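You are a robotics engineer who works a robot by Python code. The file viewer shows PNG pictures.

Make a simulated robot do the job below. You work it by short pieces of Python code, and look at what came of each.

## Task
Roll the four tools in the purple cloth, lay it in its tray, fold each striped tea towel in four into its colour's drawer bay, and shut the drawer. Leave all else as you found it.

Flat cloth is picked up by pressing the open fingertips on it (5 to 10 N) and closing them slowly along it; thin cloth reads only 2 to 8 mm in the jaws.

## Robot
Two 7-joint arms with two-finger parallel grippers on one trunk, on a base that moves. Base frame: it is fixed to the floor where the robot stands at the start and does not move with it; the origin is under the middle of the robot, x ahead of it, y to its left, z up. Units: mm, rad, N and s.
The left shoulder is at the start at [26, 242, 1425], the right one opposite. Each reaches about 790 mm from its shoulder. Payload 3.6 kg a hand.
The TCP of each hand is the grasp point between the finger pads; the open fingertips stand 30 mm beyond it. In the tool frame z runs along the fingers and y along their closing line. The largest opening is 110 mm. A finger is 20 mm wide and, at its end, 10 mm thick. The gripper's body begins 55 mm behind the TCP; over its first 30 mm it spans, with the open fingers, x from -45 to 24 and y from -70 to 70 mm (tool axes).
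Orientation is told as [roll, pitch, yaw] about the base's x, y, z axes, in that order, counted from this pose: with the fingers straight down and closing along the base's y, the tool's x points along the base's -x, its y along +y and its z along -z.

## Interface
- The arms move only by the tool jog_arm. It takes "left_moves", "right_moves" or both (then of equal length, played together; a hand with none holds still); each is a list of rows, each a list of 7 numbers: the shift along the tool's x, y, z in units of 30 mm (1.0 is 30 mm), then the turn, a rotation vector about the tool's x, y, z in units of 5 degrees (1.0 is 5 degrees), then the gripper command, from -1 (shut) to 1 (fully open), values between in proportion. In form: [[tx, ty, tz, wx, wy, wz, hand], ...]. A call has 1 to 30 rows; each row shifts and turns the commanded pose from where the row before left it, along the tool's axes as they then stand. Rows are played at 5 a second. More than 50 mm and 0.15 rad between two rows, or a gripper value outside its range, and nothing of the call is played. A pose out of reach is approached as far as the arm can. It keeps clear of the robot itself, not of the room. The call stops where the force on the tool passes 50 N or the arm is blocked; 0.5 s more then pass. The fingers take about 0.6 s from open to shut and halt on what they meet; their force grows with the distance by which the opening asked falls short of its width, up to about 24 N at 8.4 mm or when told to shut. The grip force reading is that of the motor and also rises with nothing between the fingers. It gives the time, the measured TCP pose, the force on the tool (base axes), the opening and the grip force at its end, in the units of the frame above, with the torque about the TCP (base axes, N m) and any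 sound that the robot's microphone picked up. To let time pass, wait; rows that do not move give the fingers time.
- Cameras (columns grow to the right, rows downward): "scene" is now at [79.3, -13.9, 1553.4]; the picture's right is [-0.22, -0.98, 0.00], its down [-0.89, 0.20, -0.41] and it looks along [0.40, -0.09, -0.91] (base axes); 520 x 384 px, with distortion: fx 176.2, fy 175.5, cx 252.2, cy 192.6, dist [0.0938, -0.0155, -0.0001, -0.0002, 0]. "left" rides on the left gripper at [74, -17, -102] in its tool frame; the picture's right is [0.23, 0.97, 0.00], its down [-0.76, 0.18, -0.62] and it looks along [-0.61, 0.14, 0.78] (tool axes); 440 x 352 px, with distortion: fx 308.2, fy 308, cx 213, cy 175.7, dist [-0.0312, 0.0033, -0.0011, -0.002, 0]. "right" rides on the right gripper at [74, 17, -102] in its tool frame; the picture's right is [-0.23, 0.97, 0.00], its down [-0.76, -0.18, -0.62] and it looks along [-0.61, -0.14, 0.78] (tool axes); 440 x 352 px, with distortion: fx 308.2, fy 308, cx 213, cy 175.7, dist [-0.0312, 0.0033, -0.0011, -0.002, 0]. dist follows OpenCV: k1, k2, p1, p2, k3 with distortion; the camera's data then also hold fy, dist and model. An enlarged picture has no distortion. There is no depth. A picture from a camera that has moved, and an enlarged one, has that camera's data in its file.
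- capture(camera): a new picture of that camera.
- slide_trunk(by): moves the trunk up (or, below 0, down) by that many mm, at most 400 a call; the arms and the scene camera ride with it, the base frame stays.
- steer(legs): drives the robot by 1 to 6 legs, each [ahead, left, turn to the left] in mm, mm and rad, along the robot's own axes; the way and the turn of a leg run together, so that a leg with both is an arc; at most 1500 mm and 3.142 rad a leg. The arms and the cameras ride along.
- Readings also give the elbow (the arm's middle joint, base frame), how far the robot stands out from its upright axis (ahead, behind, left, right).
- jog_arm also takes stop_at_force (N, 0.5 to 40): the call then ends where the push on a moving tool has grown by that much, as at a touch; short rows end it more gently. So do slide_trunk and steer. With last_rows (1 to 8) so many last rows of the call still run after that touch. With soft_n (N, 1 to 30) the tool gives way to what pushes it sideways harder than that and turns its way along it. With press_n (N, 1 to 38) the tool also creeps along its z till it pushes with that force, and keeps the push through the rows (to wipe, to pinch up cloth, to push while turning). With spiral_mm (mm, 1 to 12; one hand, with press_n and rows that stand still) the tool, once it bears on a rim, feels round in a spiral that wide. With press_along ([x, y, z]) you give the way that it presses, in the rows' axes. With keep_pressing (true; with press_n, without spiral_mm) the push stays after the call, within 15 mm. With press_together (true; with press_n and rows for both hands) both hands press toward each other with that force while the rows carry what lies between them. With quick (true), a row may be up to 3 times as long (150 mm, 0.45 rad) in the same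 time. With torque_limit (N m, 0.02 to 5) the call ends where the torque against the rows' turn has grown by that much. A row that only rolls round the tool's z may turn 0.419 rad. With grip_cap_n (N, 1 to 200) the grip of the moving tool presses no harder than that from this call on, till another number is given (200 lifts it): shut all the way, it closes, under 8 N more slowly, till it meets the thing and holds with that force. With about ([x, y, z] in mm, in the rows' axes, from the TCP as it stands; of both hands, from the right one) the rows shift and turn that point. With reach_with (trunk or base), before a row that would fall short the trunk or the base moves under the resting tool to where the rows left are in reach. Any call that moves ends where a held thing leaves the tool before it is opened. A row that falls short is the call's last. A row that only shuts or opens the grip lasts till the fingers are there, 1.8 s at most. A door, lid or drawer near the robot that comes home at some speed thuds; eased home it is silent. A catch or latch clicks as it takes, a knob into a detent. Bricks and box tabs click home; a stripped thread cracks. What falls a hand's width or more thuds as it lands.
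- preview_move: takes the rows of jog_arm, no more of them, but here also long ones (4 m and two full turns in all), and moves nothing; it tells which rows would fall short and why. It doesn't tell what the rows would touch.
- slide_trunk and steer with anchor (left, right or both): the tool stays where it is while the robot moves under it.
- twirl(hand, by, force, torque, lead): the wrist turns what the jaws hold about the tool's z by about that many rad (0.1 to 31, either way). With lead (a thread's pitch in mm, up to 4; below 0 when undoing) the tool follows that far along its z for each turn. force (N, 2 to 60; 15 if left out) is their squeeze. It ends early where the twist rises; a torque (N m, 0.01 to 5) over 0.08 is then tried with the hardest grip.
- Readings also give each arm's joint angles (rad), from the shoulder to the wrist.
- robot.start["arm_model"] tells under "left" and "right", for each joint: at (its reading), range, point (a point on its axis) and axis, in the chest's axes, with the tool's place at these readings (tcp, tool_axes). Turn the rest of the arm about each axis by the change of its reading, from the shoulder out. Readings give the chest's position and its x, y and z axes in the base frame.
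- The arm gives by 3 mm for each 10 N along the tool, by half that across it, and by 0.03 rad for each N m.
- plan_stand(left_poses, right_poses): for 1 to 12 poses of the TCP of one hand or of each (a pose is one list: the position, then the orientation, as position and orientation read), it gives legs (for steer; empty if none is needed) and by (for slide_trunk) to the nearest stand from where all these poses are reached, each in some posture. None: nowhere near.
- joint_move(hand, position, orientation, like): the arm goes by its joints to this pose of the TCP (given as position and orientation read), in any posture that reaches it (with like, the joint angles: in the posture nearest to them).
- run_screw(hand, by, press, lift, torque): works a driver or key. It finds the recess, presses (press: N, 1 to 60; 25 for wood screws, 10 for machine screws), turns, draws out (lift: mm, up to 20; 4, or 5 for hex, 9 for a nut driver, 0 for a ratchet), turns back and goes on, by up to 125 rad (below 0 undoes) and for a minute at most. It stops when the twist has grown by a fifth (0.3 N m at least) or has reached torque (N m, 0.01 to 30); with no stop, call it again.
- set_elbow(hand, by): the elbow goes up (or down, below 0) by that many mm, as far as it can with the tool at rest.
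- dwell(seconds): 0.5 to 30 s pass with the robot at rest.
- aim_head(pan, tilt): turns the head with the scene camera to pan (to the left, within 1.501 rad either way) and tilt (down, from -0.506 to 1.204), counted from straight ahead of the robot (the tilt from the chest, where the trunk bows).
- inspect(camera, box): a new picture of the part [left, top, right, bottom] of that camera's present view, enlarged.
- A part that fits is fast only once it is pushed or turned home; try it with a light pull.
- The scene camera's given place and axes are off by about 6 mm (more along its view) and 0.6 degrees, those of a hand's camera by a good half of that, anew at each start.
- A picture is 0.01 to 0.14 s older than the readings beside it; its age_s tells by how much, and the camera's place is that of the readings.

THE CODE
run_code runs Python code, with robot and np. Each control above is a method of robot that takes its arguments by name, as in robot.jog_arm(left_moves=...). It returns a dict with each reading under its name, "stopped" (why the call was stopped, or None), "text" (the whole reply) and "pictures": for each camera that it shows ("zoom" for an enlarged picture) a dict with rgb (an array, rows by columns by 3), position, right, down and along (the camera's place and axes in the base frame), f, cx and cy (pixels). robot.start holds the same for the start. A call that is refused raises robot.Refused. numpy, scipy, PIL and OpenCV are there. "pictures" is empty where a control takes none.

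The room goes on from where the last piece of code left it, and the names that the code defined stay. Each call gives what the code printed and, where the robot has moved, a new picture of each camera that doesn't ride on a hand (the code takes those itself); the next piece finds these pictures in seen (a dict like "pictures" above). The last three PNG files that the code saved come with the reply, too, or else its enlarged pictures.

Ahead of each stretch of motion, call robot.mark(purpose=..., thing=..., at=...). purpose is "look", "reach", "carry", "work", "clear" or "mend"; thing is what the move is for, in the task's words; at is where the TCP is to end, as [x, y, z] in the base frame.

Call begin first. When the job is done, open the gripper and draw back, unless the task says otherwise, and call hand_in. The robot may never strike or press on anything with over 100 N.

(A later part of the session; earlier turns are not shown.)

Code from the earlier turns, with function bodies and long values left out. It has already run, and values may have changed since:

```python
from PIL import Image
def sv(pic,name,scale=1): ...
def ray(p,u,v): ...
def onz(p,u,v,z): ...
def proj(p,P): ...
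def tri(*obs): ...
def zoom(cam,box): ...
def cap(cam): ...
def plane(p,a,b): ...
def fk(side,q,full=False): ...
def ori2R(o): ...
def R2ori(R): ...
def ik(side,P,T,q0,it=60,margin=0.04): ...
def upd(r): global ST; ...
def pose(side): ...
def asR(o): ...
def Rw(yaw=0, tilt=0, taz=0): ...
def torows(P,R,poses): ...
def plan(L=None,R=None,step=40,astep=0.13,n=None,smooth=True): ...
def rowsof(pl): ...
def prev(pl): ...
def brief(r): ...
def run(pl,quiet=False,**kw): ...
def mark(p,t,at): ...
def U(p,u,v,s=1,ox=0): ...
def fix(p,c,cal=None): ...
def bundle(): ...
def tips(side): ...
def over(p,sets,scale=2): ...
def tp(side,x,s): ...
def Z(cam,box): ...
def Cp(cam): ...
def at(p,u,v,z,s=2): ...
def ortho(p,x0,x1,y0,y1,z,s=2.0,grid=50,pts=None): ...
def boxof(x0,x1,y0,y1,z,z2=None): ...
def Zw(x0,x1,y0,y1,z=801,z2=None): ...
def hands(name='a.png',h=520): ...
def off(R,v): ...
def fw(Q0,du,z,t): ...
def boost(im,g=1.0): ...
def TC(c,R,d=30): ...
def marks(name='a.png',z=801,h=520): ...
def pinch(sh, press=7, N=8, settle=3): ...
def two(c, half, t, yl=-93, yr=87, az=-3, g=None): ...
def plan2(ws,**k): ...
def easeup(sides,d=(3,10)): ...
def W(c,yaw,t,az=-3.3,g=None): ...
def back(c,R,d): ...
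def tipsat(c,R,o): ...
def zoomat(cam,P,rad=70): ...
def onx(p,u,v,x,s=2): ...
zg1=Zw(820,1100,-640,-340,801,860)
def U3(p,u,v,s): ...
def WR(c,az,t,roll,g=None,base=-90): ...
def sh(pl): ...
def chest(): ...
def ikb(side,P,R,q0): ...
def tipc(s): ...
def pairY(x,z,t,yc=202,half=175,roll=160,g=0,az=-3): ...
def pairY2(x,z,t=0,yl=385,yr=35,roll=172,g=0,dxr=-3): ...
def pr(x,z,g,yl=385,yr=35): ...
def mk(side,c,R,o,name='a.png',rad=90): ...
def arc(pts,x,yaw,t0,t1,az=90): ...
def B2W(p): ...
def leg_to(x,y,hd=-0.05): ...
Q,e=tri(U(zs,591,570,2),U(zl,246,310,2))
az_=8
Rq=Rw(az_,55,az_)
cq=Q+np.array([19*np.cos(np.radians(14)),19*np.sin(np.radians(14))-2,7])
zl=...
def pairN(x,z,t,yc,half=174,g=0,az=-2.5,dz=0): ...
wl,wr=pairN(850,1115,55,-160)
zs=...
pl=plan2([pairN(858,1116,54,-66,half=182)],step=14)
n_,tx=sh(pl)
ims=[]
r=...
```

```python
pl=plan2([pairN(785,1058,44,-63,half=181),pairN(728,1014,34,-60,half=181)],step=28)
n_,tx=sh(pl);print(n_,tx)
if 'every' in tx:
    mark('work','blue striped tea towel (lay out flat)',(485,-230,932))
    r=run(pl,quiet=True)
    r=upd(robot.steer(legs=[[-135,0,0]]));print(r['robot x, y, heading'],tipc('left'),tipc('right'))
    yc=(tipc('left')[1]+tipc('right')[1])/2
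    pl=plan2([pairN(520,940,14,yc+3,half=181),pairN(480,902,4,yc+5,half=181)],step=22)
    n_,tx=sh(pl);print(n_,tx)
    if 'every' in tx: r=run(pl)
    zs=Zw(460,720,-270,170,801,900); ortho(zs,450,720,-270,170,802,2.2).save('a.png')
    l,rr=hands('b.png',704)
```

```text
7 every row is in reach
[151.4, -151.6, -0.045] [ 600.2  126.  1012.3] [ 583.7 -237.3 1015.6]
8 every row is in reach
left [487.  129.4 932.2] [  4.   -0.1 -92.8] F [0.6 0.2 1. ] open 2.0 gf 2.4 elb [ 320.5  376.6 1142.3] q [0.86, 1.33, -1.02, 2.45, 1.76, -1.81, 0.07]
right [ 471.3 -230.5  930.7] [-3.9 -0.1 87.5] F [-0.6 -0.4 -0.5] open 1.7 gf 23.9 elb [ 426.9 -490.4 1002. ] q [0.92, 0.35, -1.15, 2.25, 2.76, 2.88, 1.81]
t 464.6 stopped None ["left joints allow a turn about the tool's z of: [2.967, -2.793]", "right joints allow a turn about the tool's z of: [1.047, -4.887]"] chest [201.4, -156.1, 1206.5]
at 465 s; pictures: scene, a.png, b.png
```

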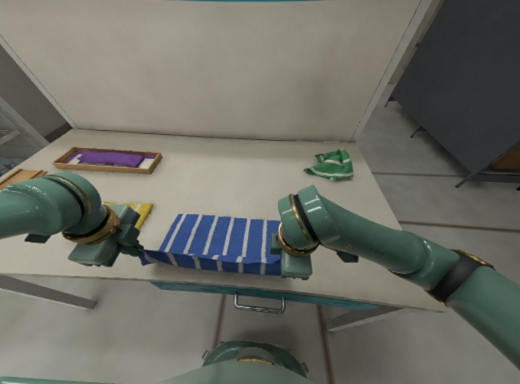

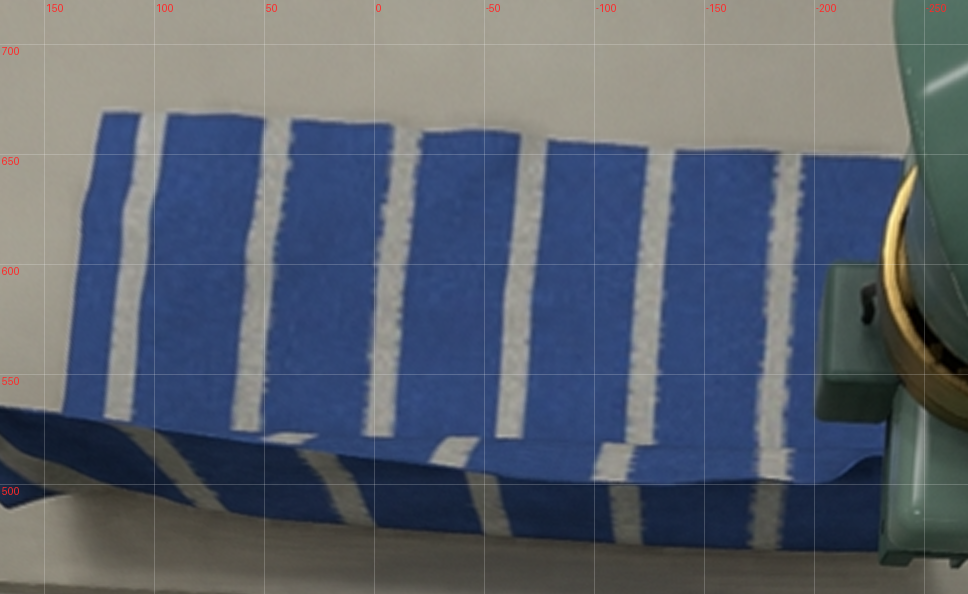

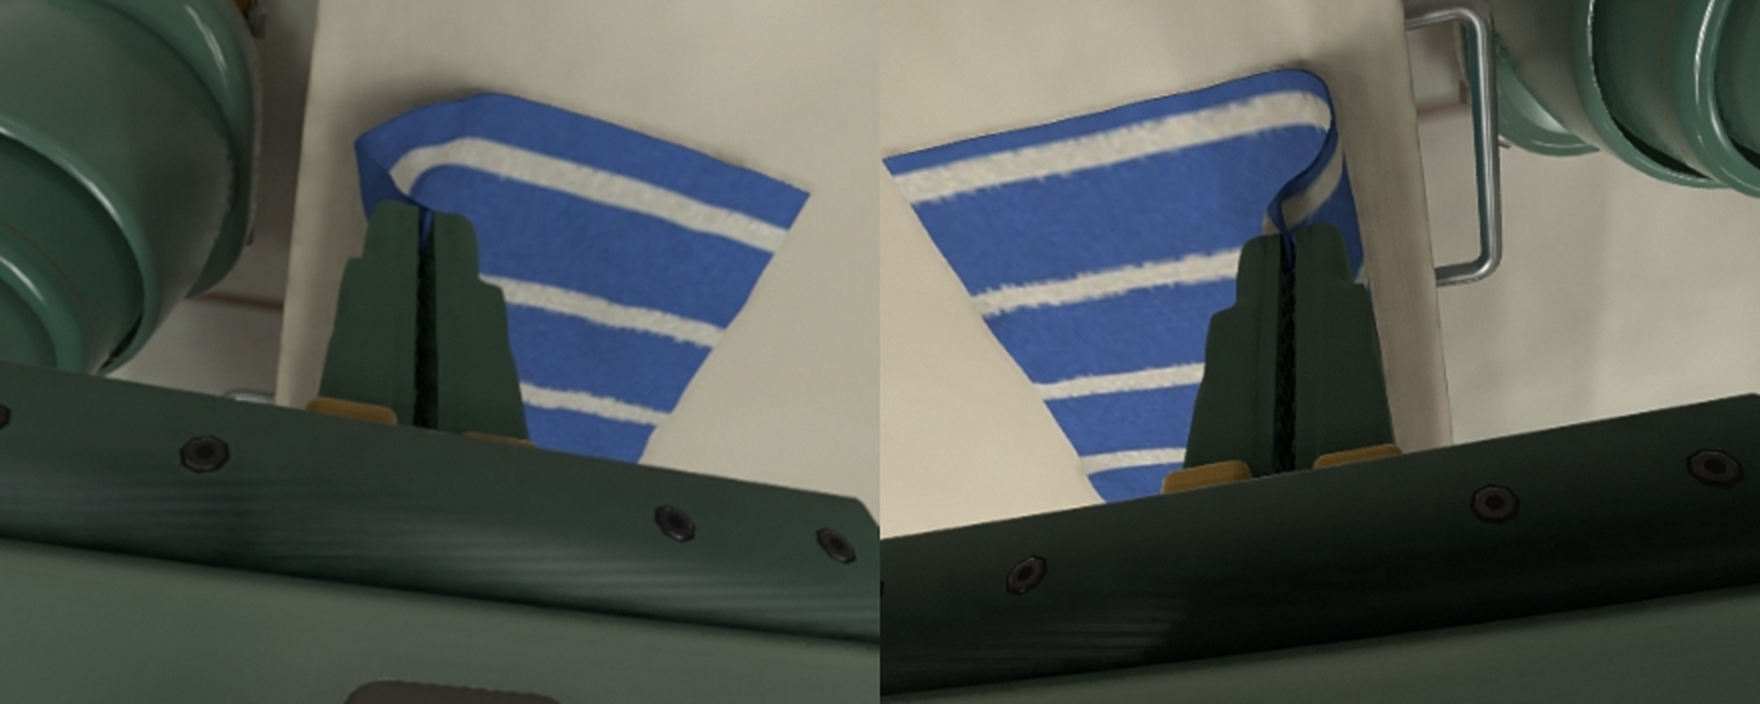

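```python
FL=at(l,810,193,802);FR=at(rr,3,158,802);print(FL,FR,np.linalg.norm(FL-FR))
def foldws(FL,FR,items,yawL=None):
    v=(FL-FR);v[2]=0;v/=np.linalg.norm(v);u=np.array([v[1],-v[0],0]);az=np.degrees(np.arctan2(u[1],u[0]));out=[]
    for d,z,g,il,ir in items:
        a=FL+u*d-v*il;b=FR+u*d+v*ir;a[2]=b[2]=z
        out.append((W(a,az-90,0,az,g),W(b,az+90,0,az,g)))
    return out
ws=foldws(FL,FR,[(-140,905,0,10,14),(-75,872,0,11,14),(-36,832,0,11,14),(-23,816,0,11,14)])
pl=plan2(ws,step=20);n_,tx=sh(pl);print(n_,tx)
if 'every' in tx and 380<np.linalg.norm(FL-FR)<400:
    mark('work','blue striped tea towel (first fold)',pl['right'][-1][0])
    r=run(pl)
    zs=Zw(480,700,-290,150,801,840); ortho(zs,480,700,-290,150,804,2.4).save('a.png')
    l,rr=hands('b.png',704)
```

```text
[665.3 125.1 802. ] [ 645.8 -261.8  802. ] 387.379830806514
11 every row is in reach
left [642.9 118.  846. ] [  0.2  -0.1 -92.6] F [-0.3 -0.8 -0.3] open 2.0 gf 2.6 elb [ 413.5  295.7 1058.6] q [0.93, 0.85, -1.03, 1.68, 1.68, -1.86, -0.28]
right [ 623.6 -247.1  846.1] [-0.2 -0.1 87.4] F [-0.4  1.2  0.1] open 1.7 gf 24.4 elb [ 400.1 -415.5  960.3] q [0.72, 0.09, -0.69, 1.54, 2.6, 2.51, 1.32]
t 467.7 stopped None ["left joints allow a turn about the tool's z of: [2.618, -3.316]", "right joints allow a turn about the tool's z of: [1.92, -4.538]"] chest [201.2, -156.1, 1206.8]
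at 468 s; pictures: scene, a.png, b.png
```

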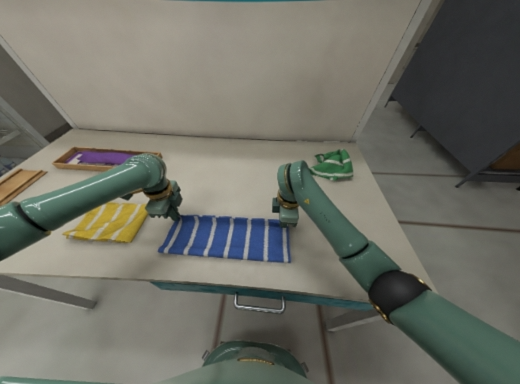

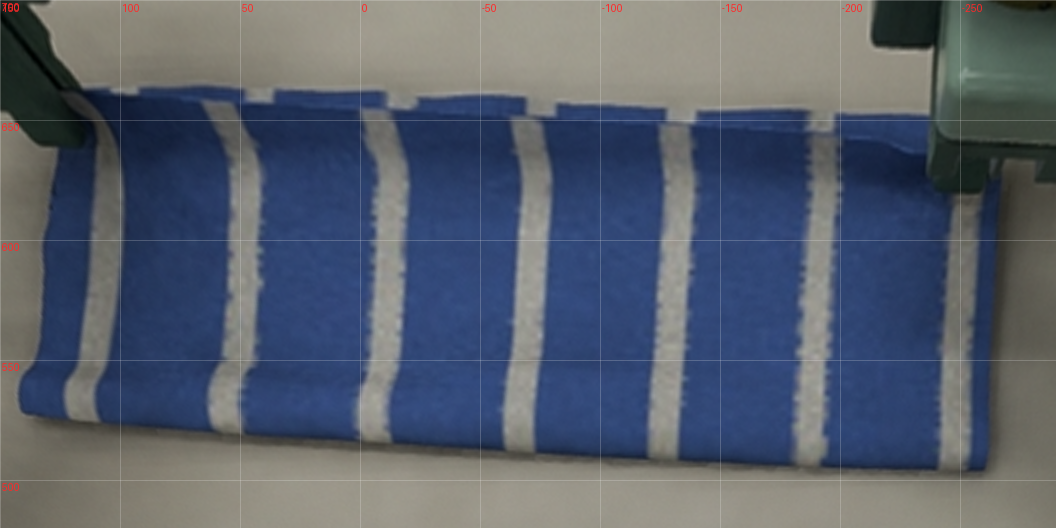

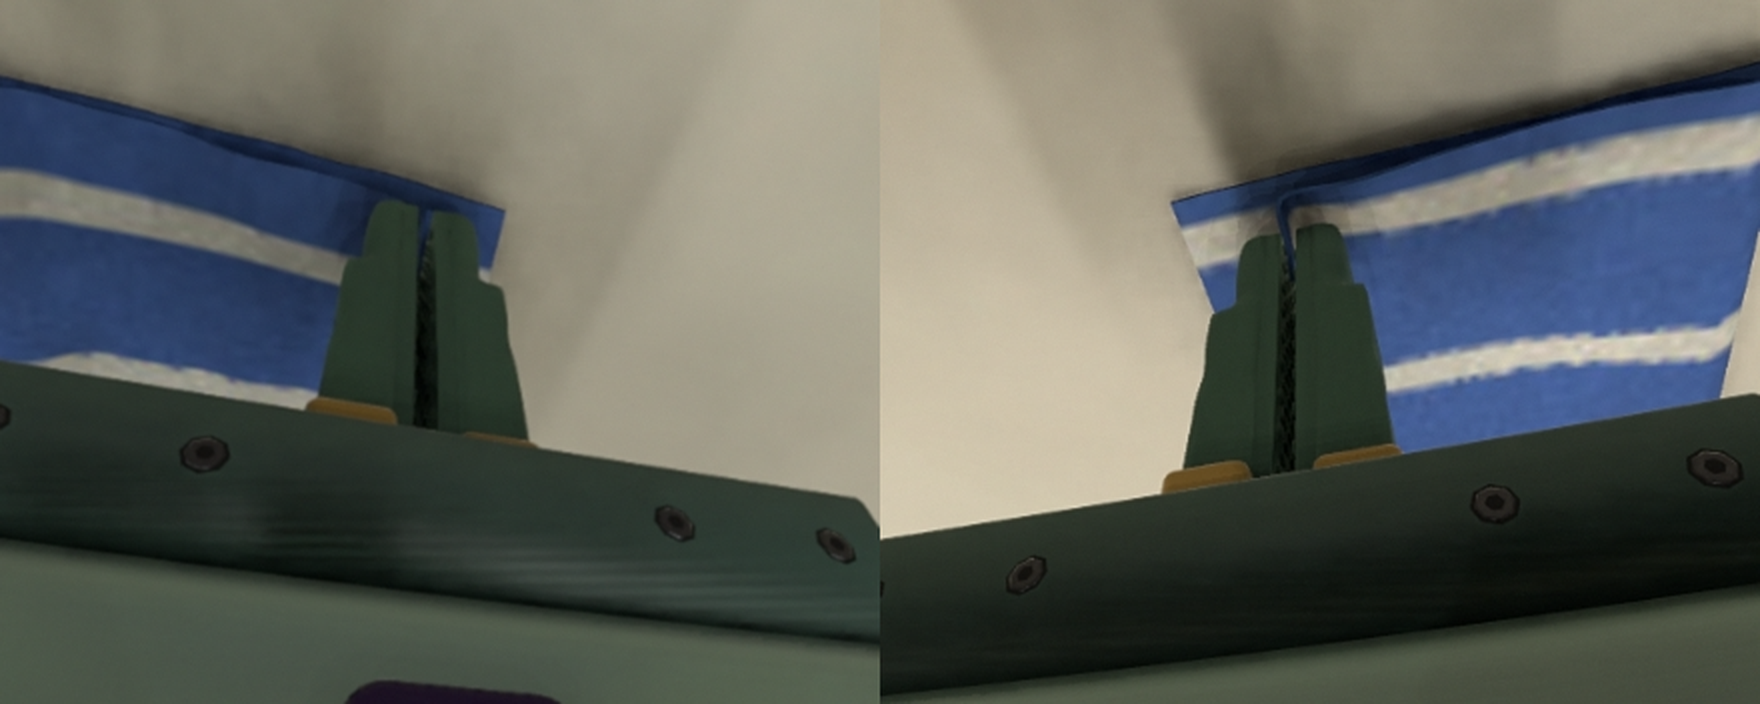

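```python
ws=foldws(FL,FR,[(-19,812,0,13,15),(-15,811,6,13,15),(-4,811,9,13,15),(13,812,10,12,14),(20,838,14,12,14)])
pl=plan2(ws,step=[8,4,6,8,24],smooth=False);n_,tx=sh(pl);print(n_,tx)
mark('clear','blue striped tea towel (first fold)',pl['right'][-1][0])
r=run(pl)
zs=Zw(480,700,-290,150,801,840); ortho(zs,480,700,-290,150,804,2.4).save('a.png')
l,rr=hands('b.png',704)
```

```text
10 every row is in reach
left [685.7 111.5 867.6] [ -0.3   0.3 -92.6] F [-0.2 -0.2 -0.5] open 14.6 gf 0.0 elb [ 444.6  271.3 1065.3] q [1.04, 0.75, -1.03, 1.51, 1.74, -1.95, -0.31]
right [ 666.5 -249.5  867.9] [ 0.2  0.5 86.9] F [ 0.5  0.  -0.5] open 14.4 gf 0.0 elb [ 429.5 -394.7  981.6] q [0.84, 0.0, -0.61, 1.36, 2.54, 2.53, 1.21]
t 470.5 stopped None ["left joints allow a turn about the tool's z of: [2.618, -3.316]", "right joints allow a turn about the tool's z of: [1.92, -4.363]"] chest [201.5, -156.1, 1206.5]
at 471 s; pictures: scene, a.png, b.png
```

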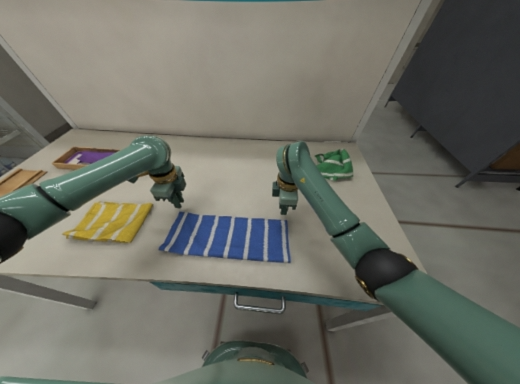

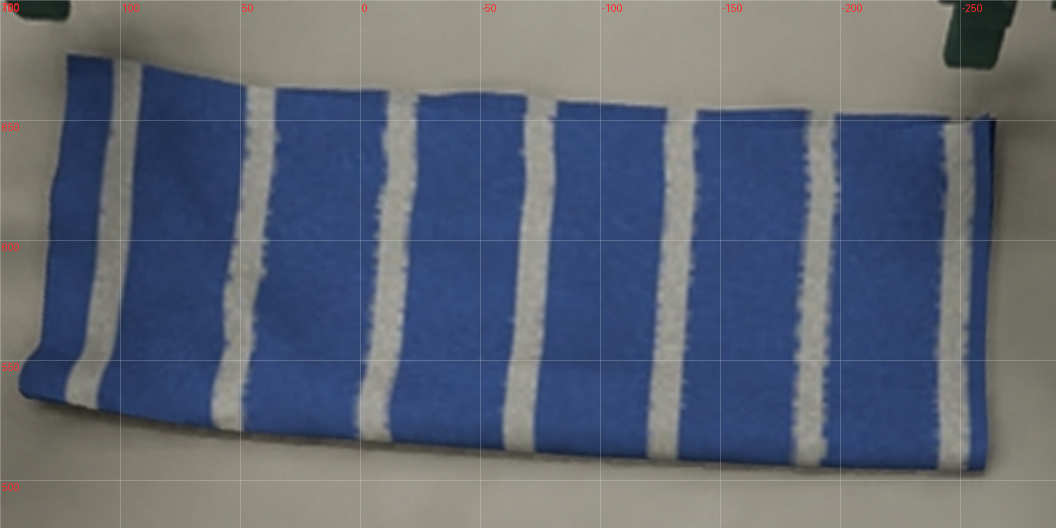

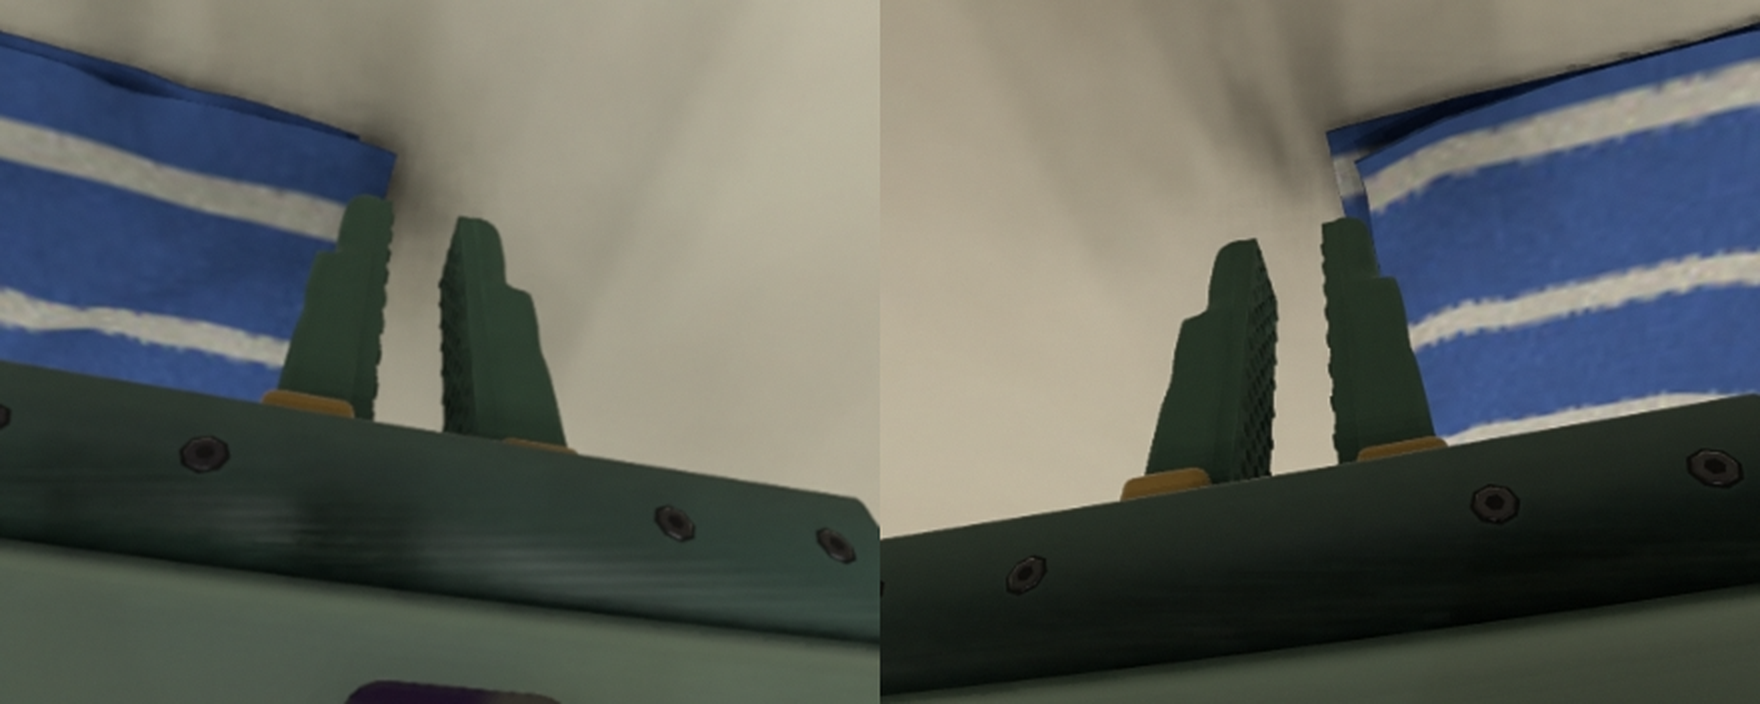

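```python
Rp=Rw(-183,5,87);cP=np.array([575,-249.,802.5])
pl=plan(L=[W((650,-40,875),-135,2,87,26),W((590,-215,860),-175,4,87,34),(TC(cP+[0,0,28],Rp),Rp,36)],R=[W((665,-380,880),87,6,0,24),W((660,-500,915),87,12,0,32),W((660,-515,918),87,14,0,34)],step=38,astep=0.145)
n_,tx=sh(pl);print(n_,tx)
print(sh(plan(L=[W((650,-40,875),-135,2,87,26),W((590,-215,860),-175,4,87,34),(TC(cP,Rp),Rp,36),W((580,-150,872),-183,0,87),W((590,20,872),-183,-5,87),W((598,105,820),-183,-15,87)],step=45,astep=0.145)))
if 'every' in tx:
    mark('reach','blue striped tea towel (end of the strip)',TC(cP,Rp))
    r=run(pl)
    h=mk('left',cP,Rp,36)
```

```text
13 every row is in reach
(23, 'left hand would fall short: row 11, 12, 13 (row 11: the arm would meet the other arm; short by 11.0 mm and 0.052 rad; other posture ok)')
left [ 573.2 -251.9  858.5] [ -5.2   0.2 177. ] F [0.9 0.  1. ] open 35.2 gf 0.0 elb [ 482.1    5.2 1033.7] q [1.09, -0.12, -1.31, 1.3, 1.65, -2.21, -1.07]
right [ 652.6 -515.6  946.8] [-14.4  -1.1  86.8] F [ 0.6 -0.3  0.2] open 33.8 gf 0.0 elb [ 358.6 -559.9  981.8] q [0.65, 0.52, -0.14, 1.8, 2.73, 2.55, 0.82]
t 473.9 stopped None ["left joints allow a turn about the tool's z of: [1.92, -4.189]", "right joints allow a turn about the tool's z of: [2.618, -3.84]"] chest [200.1, -157.8, 1205.7]
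at 474 s; pictures: scene, a.png
```

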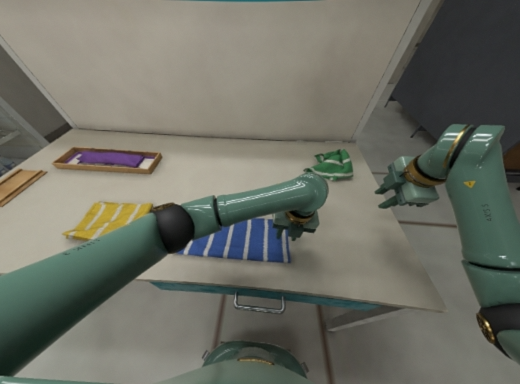

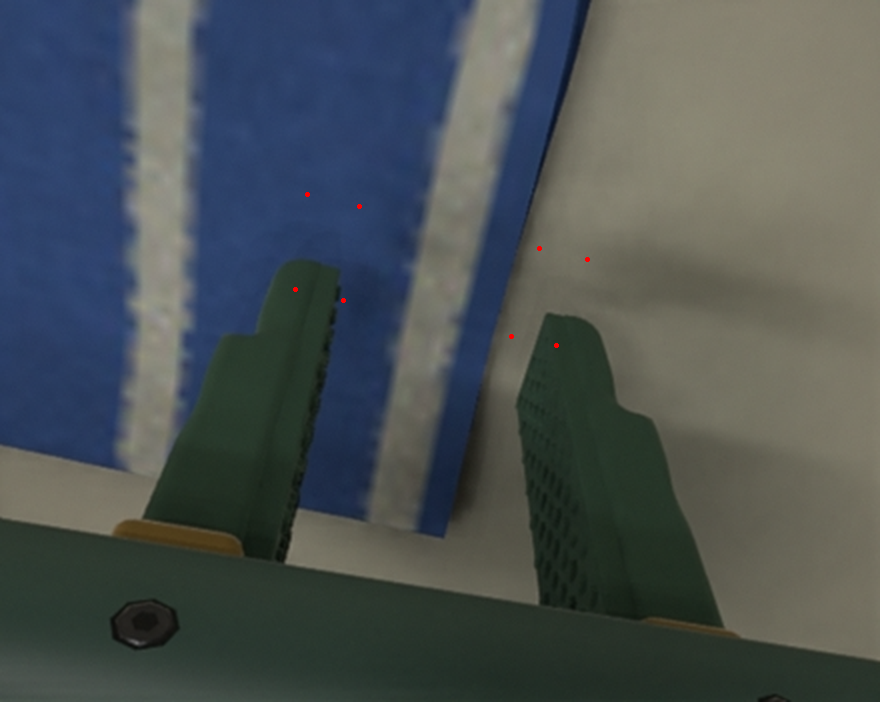

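```python
r=run(plan(L=[(TC(cP+[0,0,2],Rp),Rp,36)],step=13),quiet=True,grip_cap_n=200)
mark('work','blue striped tea towel (pinch both layers)',TC(cP+[0,16,0],Rp))
r=pinch({'left':-16},press=6.5)
r=easeup(['left'],(3,16))
h=zoomat('left',tipc('left'),90);sv(h,'a.png',2)
zs=Zw(490,670,-290,-130,801,840);sv(zs,'b.png',2)
```

```text
left [ 573.6 -235.3  832.6] [ -4.4   0.1 176.6] F [-0.6 -1.7  6. ] open 4.8 gf 2.6 elb [ 477.5   23.7 1020. ] q [1.04, -0.07, -1.31, 1.31, 1.56, -2.13, -1.16]
right [ 652.2 -515.3  947.3] [-14.4  -1.1  86.8] F [0.1 0.1 0. ] open 33.8 gf 0.1 elb [ 362.8 -558.8  981.3] q [0.65, 0.52, -0.14, 1.8, 2.73, 2.55, 0.82]
t 477.8 stopped None ["left joints allow a turn about the tool's z of: [1.745, -4.189]"] chest [200.2, -156.9, 1206.4]
left [ 573.1 -234.1  844.8] [ -4.5   0.1 176.6] F [ 0.2  0.8 -0.2] open 3.1 gf 24.3 elb [ 484.3   27.1 1022.1] q [1.06, -0.06, -1.31, 1.35, 1.61, -2.18, -1.11]
right [ 652.6 -515.2  947.1] [-14.4  -1.1  86.8] F [ 0.3 -0.9 -0.1] open 33.8 gf 0.0 elb [ 362.8 -558.8  981.3] q [0.65, 0.52, -0.14, 1.8, 2.73, 2.55, 0.82]
t 479.9 stopped None ["left joints allow a turn about the tool's z of: [1.745, -4.189]"] chest [200.7, -156.7, 1206.3]
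at 480 s; pictures: scene, a.png, b.png
```

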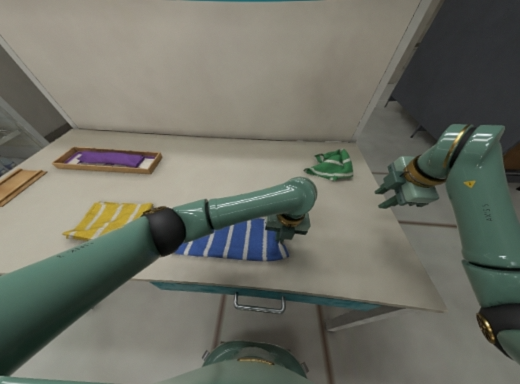

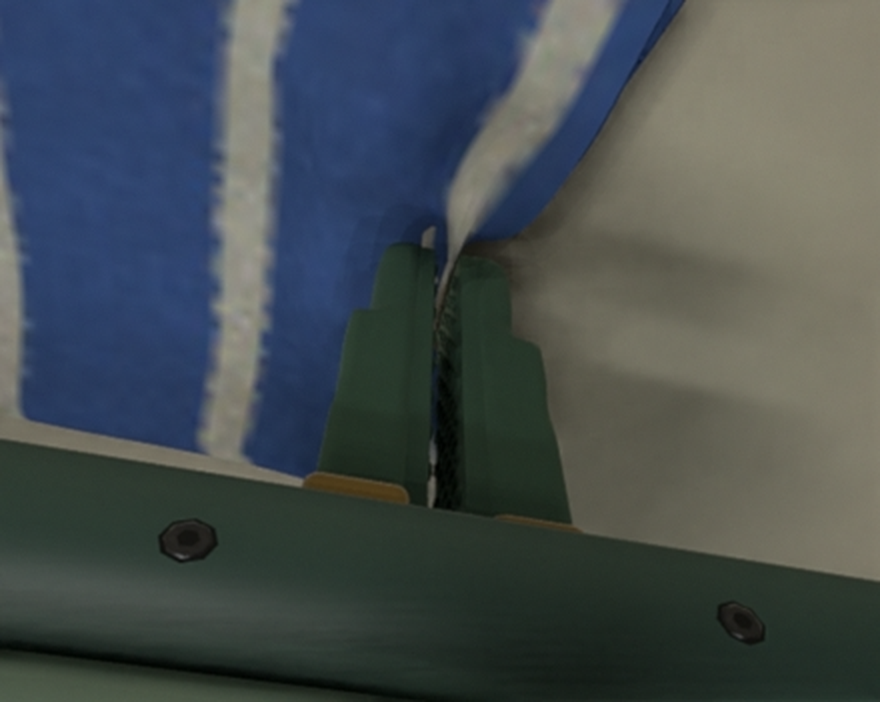

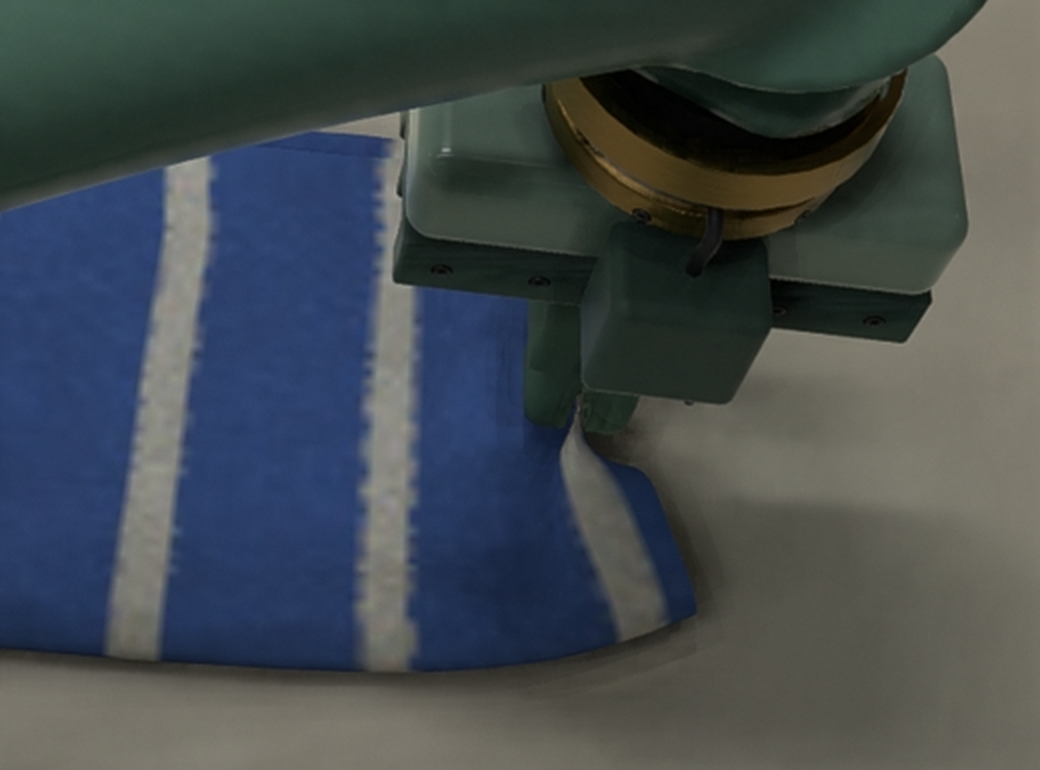

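```python
pts=[(575,-195,858,4),(580,-110,880,2),(587,0,880,0),(593,65,860,0),(595,92,834,0)]
pl=plan(L=[W((x_,y_,z_),-183,t_,87,0) for x_,y_,z_,t_ in pts],step=24);n_,tx=sh(pl);print(n_,tx)
if 'every' in tx:
    mark('work','blue striped tea towel (second fold)',pl['left'][-1][0])
    r=run(pl)
    h=Cp('left');sv(h,'a.png',2)
    zs=Zw(490,700,-100,170,801,850);sv(zs,'b.png',2)
```

```text
17 every row is in reach
left [595.   93.6 867.8] [ -0.5  -0.1 177.1] F [ 0.5 -0.8 -0.4] open 3.1 gf 24.1 elb [ 393.5  297.8 1042.5] q [0.8, 0.86, -0.89, 1.92, 1.74, -2.08, -1.61]
right [ 652.  -515.9  947.8] [-14.4  -1.1  86.8] F [-0.2  0.   0.4] open 33.8 gf 0.0 elb [ 359.7 -559.4  981.2] q [0.65, 0.52, -0.14, 1.8, 2.73, 2.55, 0.82]
t 483.8 stopped None ["left joints allow a turn about the tool's z of: [1.396, -4.538]"] chest [200.5, -156.5, 1206.8]
at 484 s; pictures: scene, a.png, b.png
```

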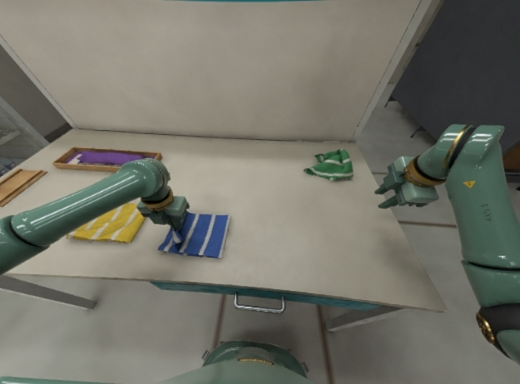

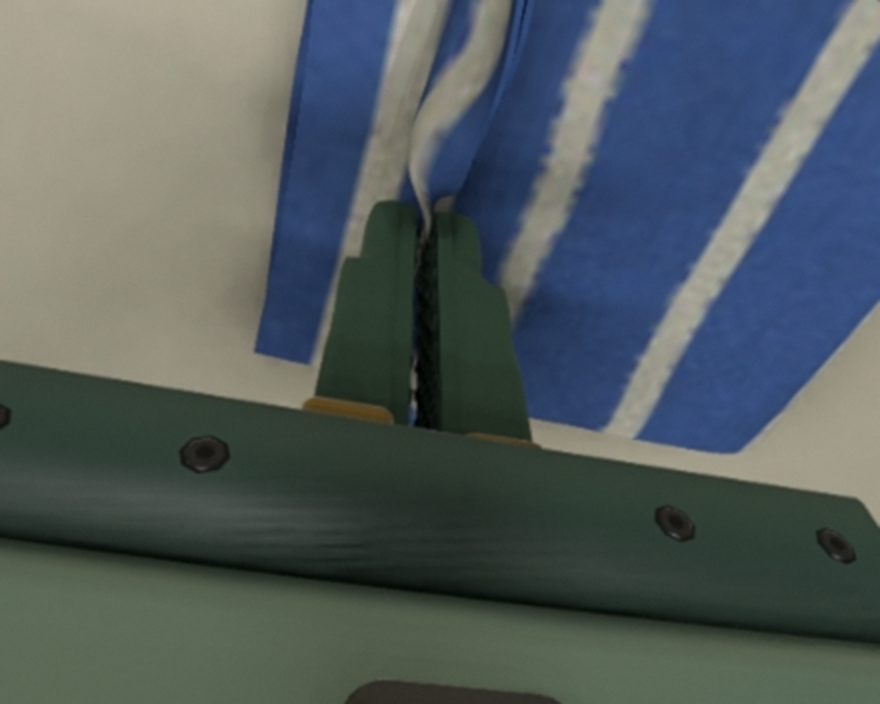

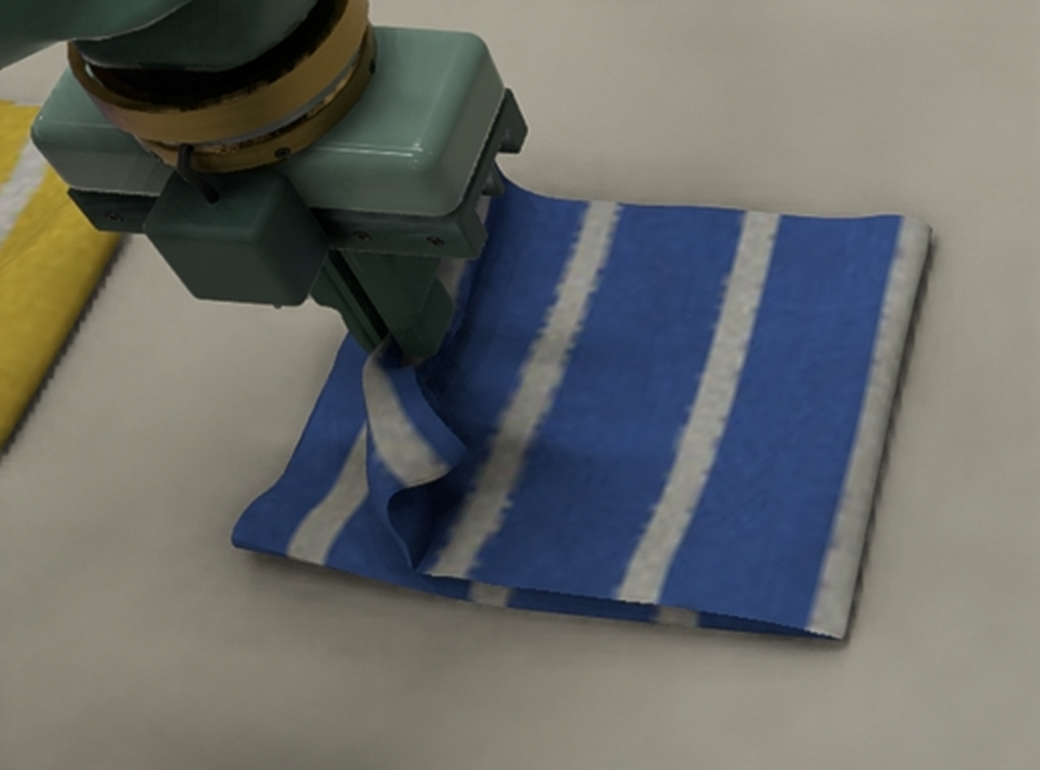

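```python
print(at(zs,845,635,806),at(zs,930,232,806),at(zs,235,540,812))
ws=[W((595,101,826),-183,0,87,0),W((595,106,824),-183,0,87,7),W((596,118,820),-183,0,87,11),W((597,148,817),-183,0,87,12),W((597,156,850),-183,0,87,12)]
pl=plan(L=ws,step=[8,4,6,8,24],smooth=False);n_,tx=sh(pl);print(tx)
if 'every' in tx:
    mark('clear','blue striped tea towel (second fold)',pl['left'][-1][0])
    r=run(pl)
h=Cp('left');sv(h,'a.png',2)
zs=Zw(490,700,-100,170,801,850);sv(zs,'b.png',2)
```

```text
[511.5 -57.6 806. ] [657.6 -67.4 806. ] [533.3 137.5 812. ]
every row is in reach
left [598.4 155.2 877.7] [  0.3  -0.3 177.1] F [0.2 0.1 0.1] open 11.1 gf 0.1 elb [ 369.3  330.7 1065.9] q [0.75, 1.0, -0.8, 1.89, 1.78, -1.99, -1.8]
right [ 652.  -515.9  947.9] [-14.4  -1.1  86.8] F [-0.3  0.1  0.6] open 33.8 gf 0.0 elb [ 359.7 -559.4  981.2] q [0.65, 0.52, -0.14, 1.8, 2.73, 2.55, 0.82]
t 486.8 stopped None ["left joints allow a turn about the tool's z of: [1.222, -4.712]"] chest [200.5, -156.5, 1206.8]
at 487 s; pictures: scene, a.png, b.png
```

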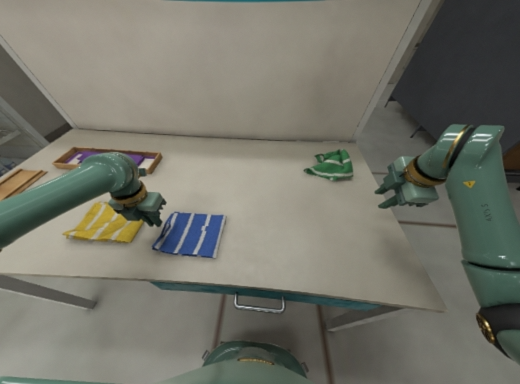

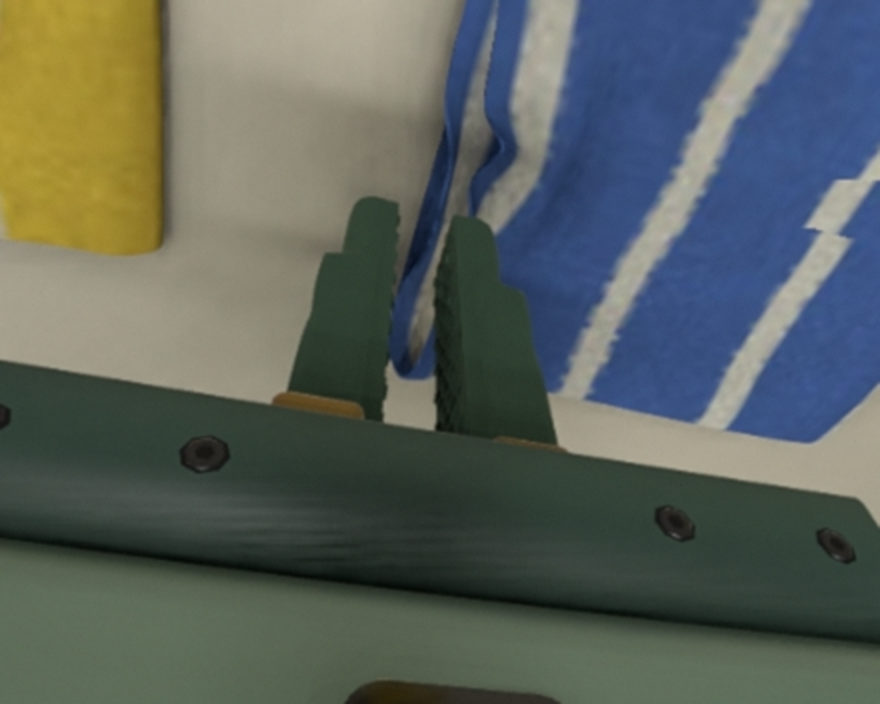

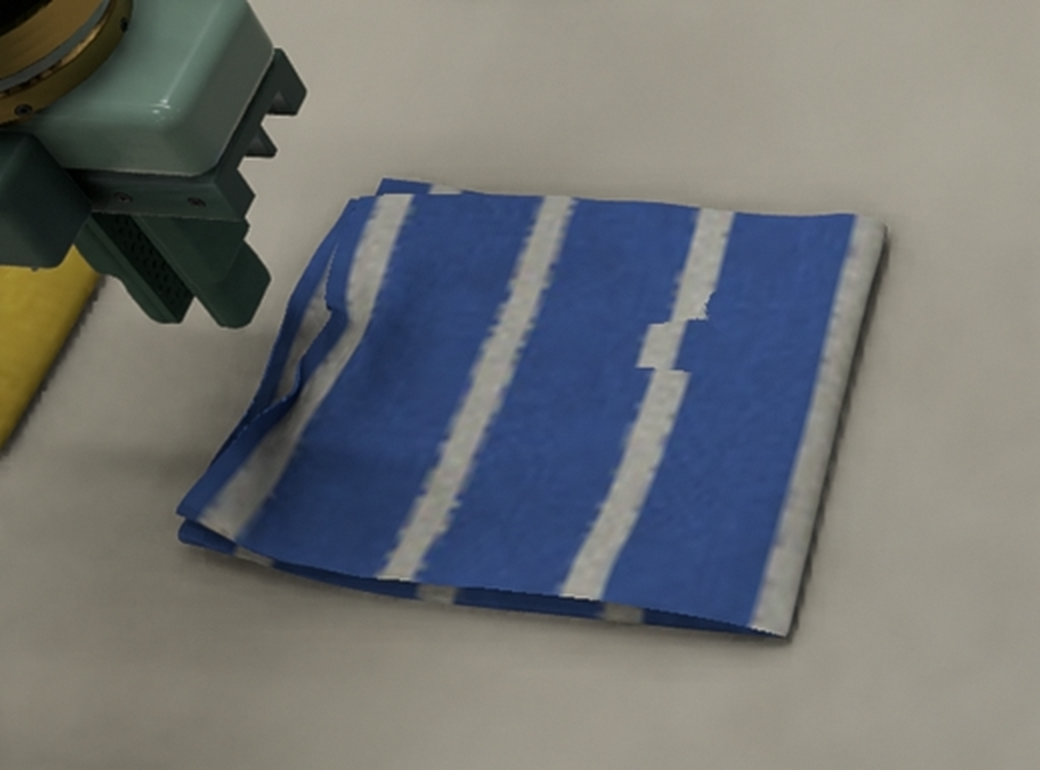

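```python
pl=plan(L=[W((610,150,890),-140,12,-20,25),W((650,60,930),-56,42,-45,44)],step=35,astep=0.145)
n_,tx=sh(pl);print(n_,tx)
p=Cp('scene');zb_=Z('scene',[170,300,350,384]);sv(zb_,'c.png',2)
if 'every' in tx:
    mark('reach','green striped tea towel',(860,-500,880))
    r=run(pl,quiet=True)
    r=upd(robot.steer(legs=[leg_to(280,-225,-0.045)]));brief(r);print(r['robot x, y, heading'])
    zg2=Zw(820,1100,-620,-340,801,860);sv(zg2,'a.png',2)
    rr=Cp('right');sv(rr,'b.png',2)
```

```text
17 every row is in reach
left [762.   -1.7 952.5] [  9.9 -41.1 -59.9] F [-0.1  0.4  0.3] open 44.3 gf 0.1 elb [ 447.   272.9 1057.1] q [0.47, 1.06, -0.49, 2.13, 1.44, -1.18, 0.12]
right [ 777.7 -591.1  947.9] [-14.4  -1.1  86.7] F [0.5 1.  0.4] open 33.8 gf 0.0 elb [ 484.1 -631.8  983. ] q [0.65, 0.52, -0.14, 1.8, 2.73, 2.55, 0.82]
t 493.3 stopped None [] chest [328.3, -229.6, 1207.4]
[276.6, -226.2, -0.048]
at 493 s; pictures: scene, c.png, a.png, b.png
```

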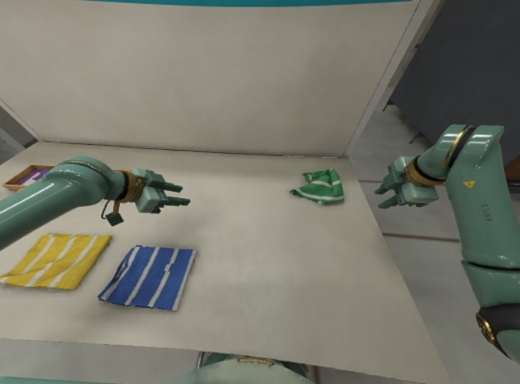

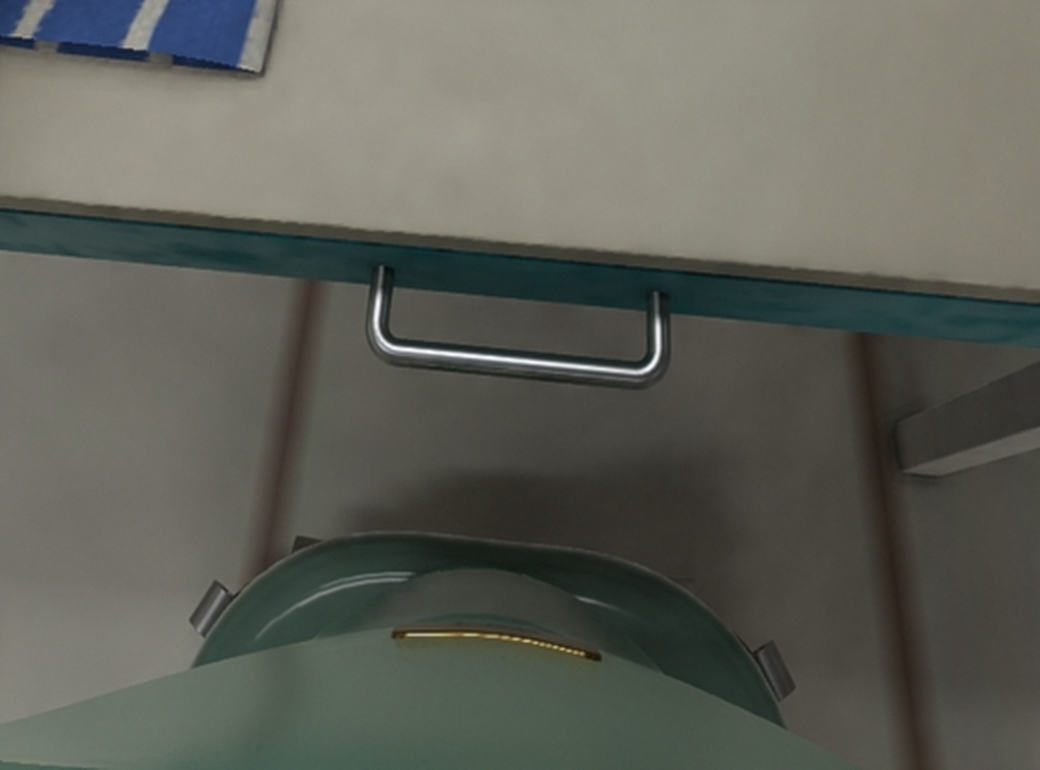

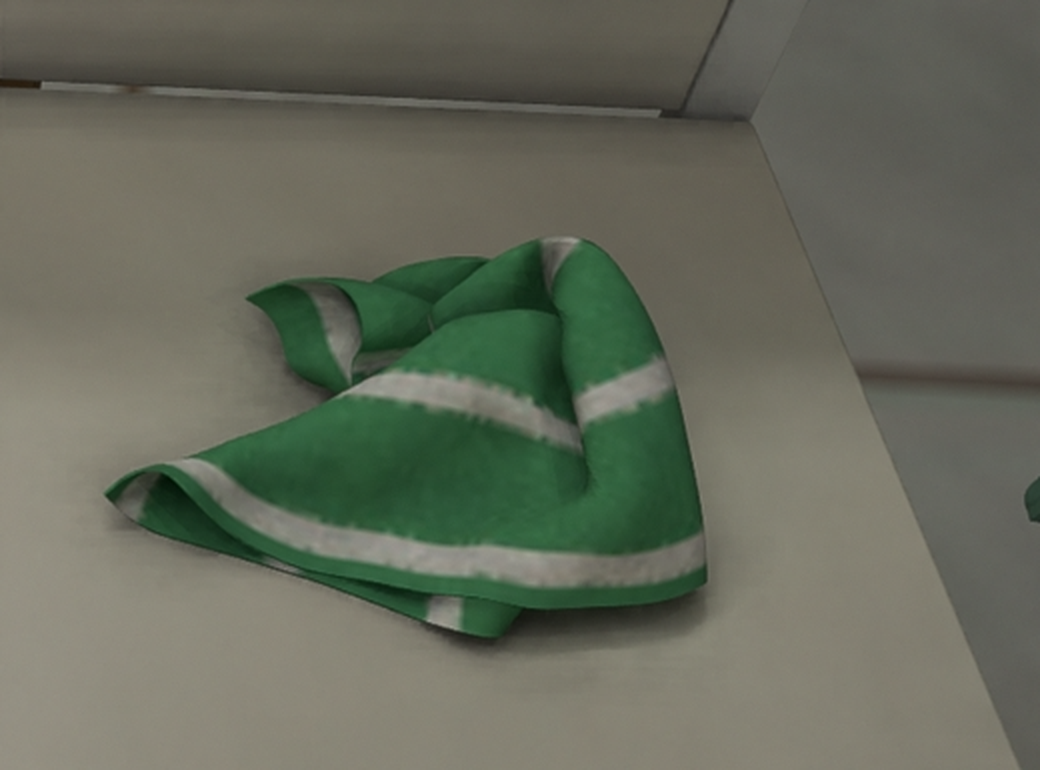

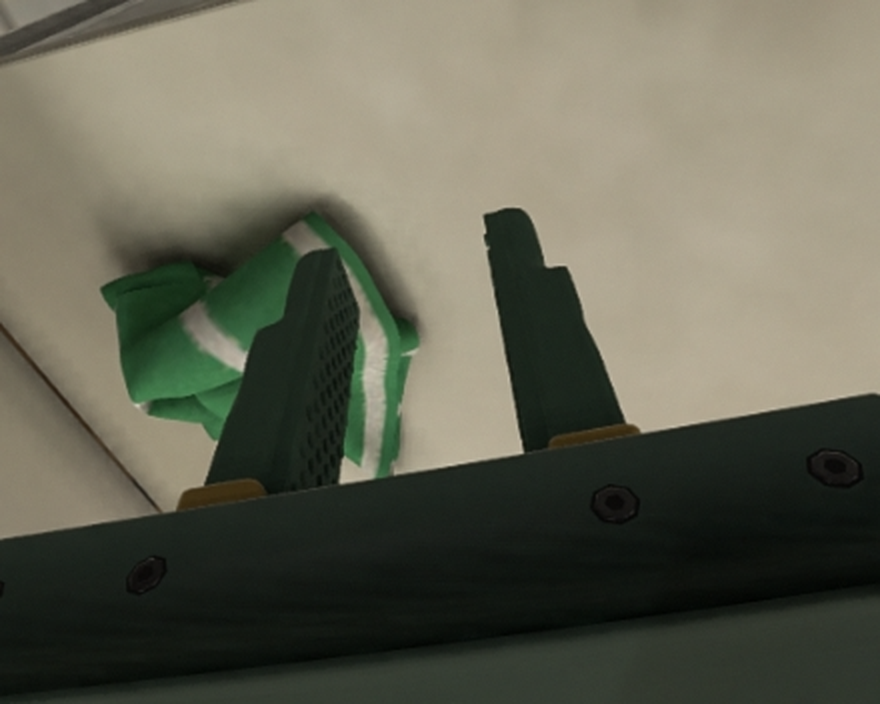

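```python
zG=Zw(870,950,-430,-345,801,830);sv(zG,'a.png',2)
print('tip',tri(U(zg2,105,495,2),U(zg1,233,472,2)),at(zg2,105,495,802))
print('arch',tri(U(zg2,190,458,2),U(zg1,303,441,2)))
print('hem',at(zg2,140,525,801),at(zg2,275,570,801),at(zg2,490,637,801))
print('G3',tri(U(zg2,246,298,2),U(zg1,271,320,2)))
for t_ in (4,7,10):
    RG=Rw(258,t_,-12);cG=np.array([908,-376,802.])
    print(t_,sh(plan(R=[W((850,-480,890),170,8,0,34),(TC(cG+[0,0,40],RG),RG,36),(TC(cG,RG),RG,36)],step=35,astep=0.145)))
```

```text
tip (array([ 903.3, -358.5,  809.8]), [0.9, 0.9]) [ 911.4 -360.5  802. ]
arch (array([ 912. , -387.1,  821.1]), [0.3, 0.3])
hem [ 898.6 -371.6  801. ] [ 879.5 -415.5  801. ] [ 852.5 -482.5  801. ]
G3 (array([ 998.2, -420.1,  816.4]), [0.5, 0.5])
4 (24, 'every row is in reach')
7 (24, 'every row is in reach')
10 (24, 'every row is in reach')
at 493 s; pictures: scene, a.png
```

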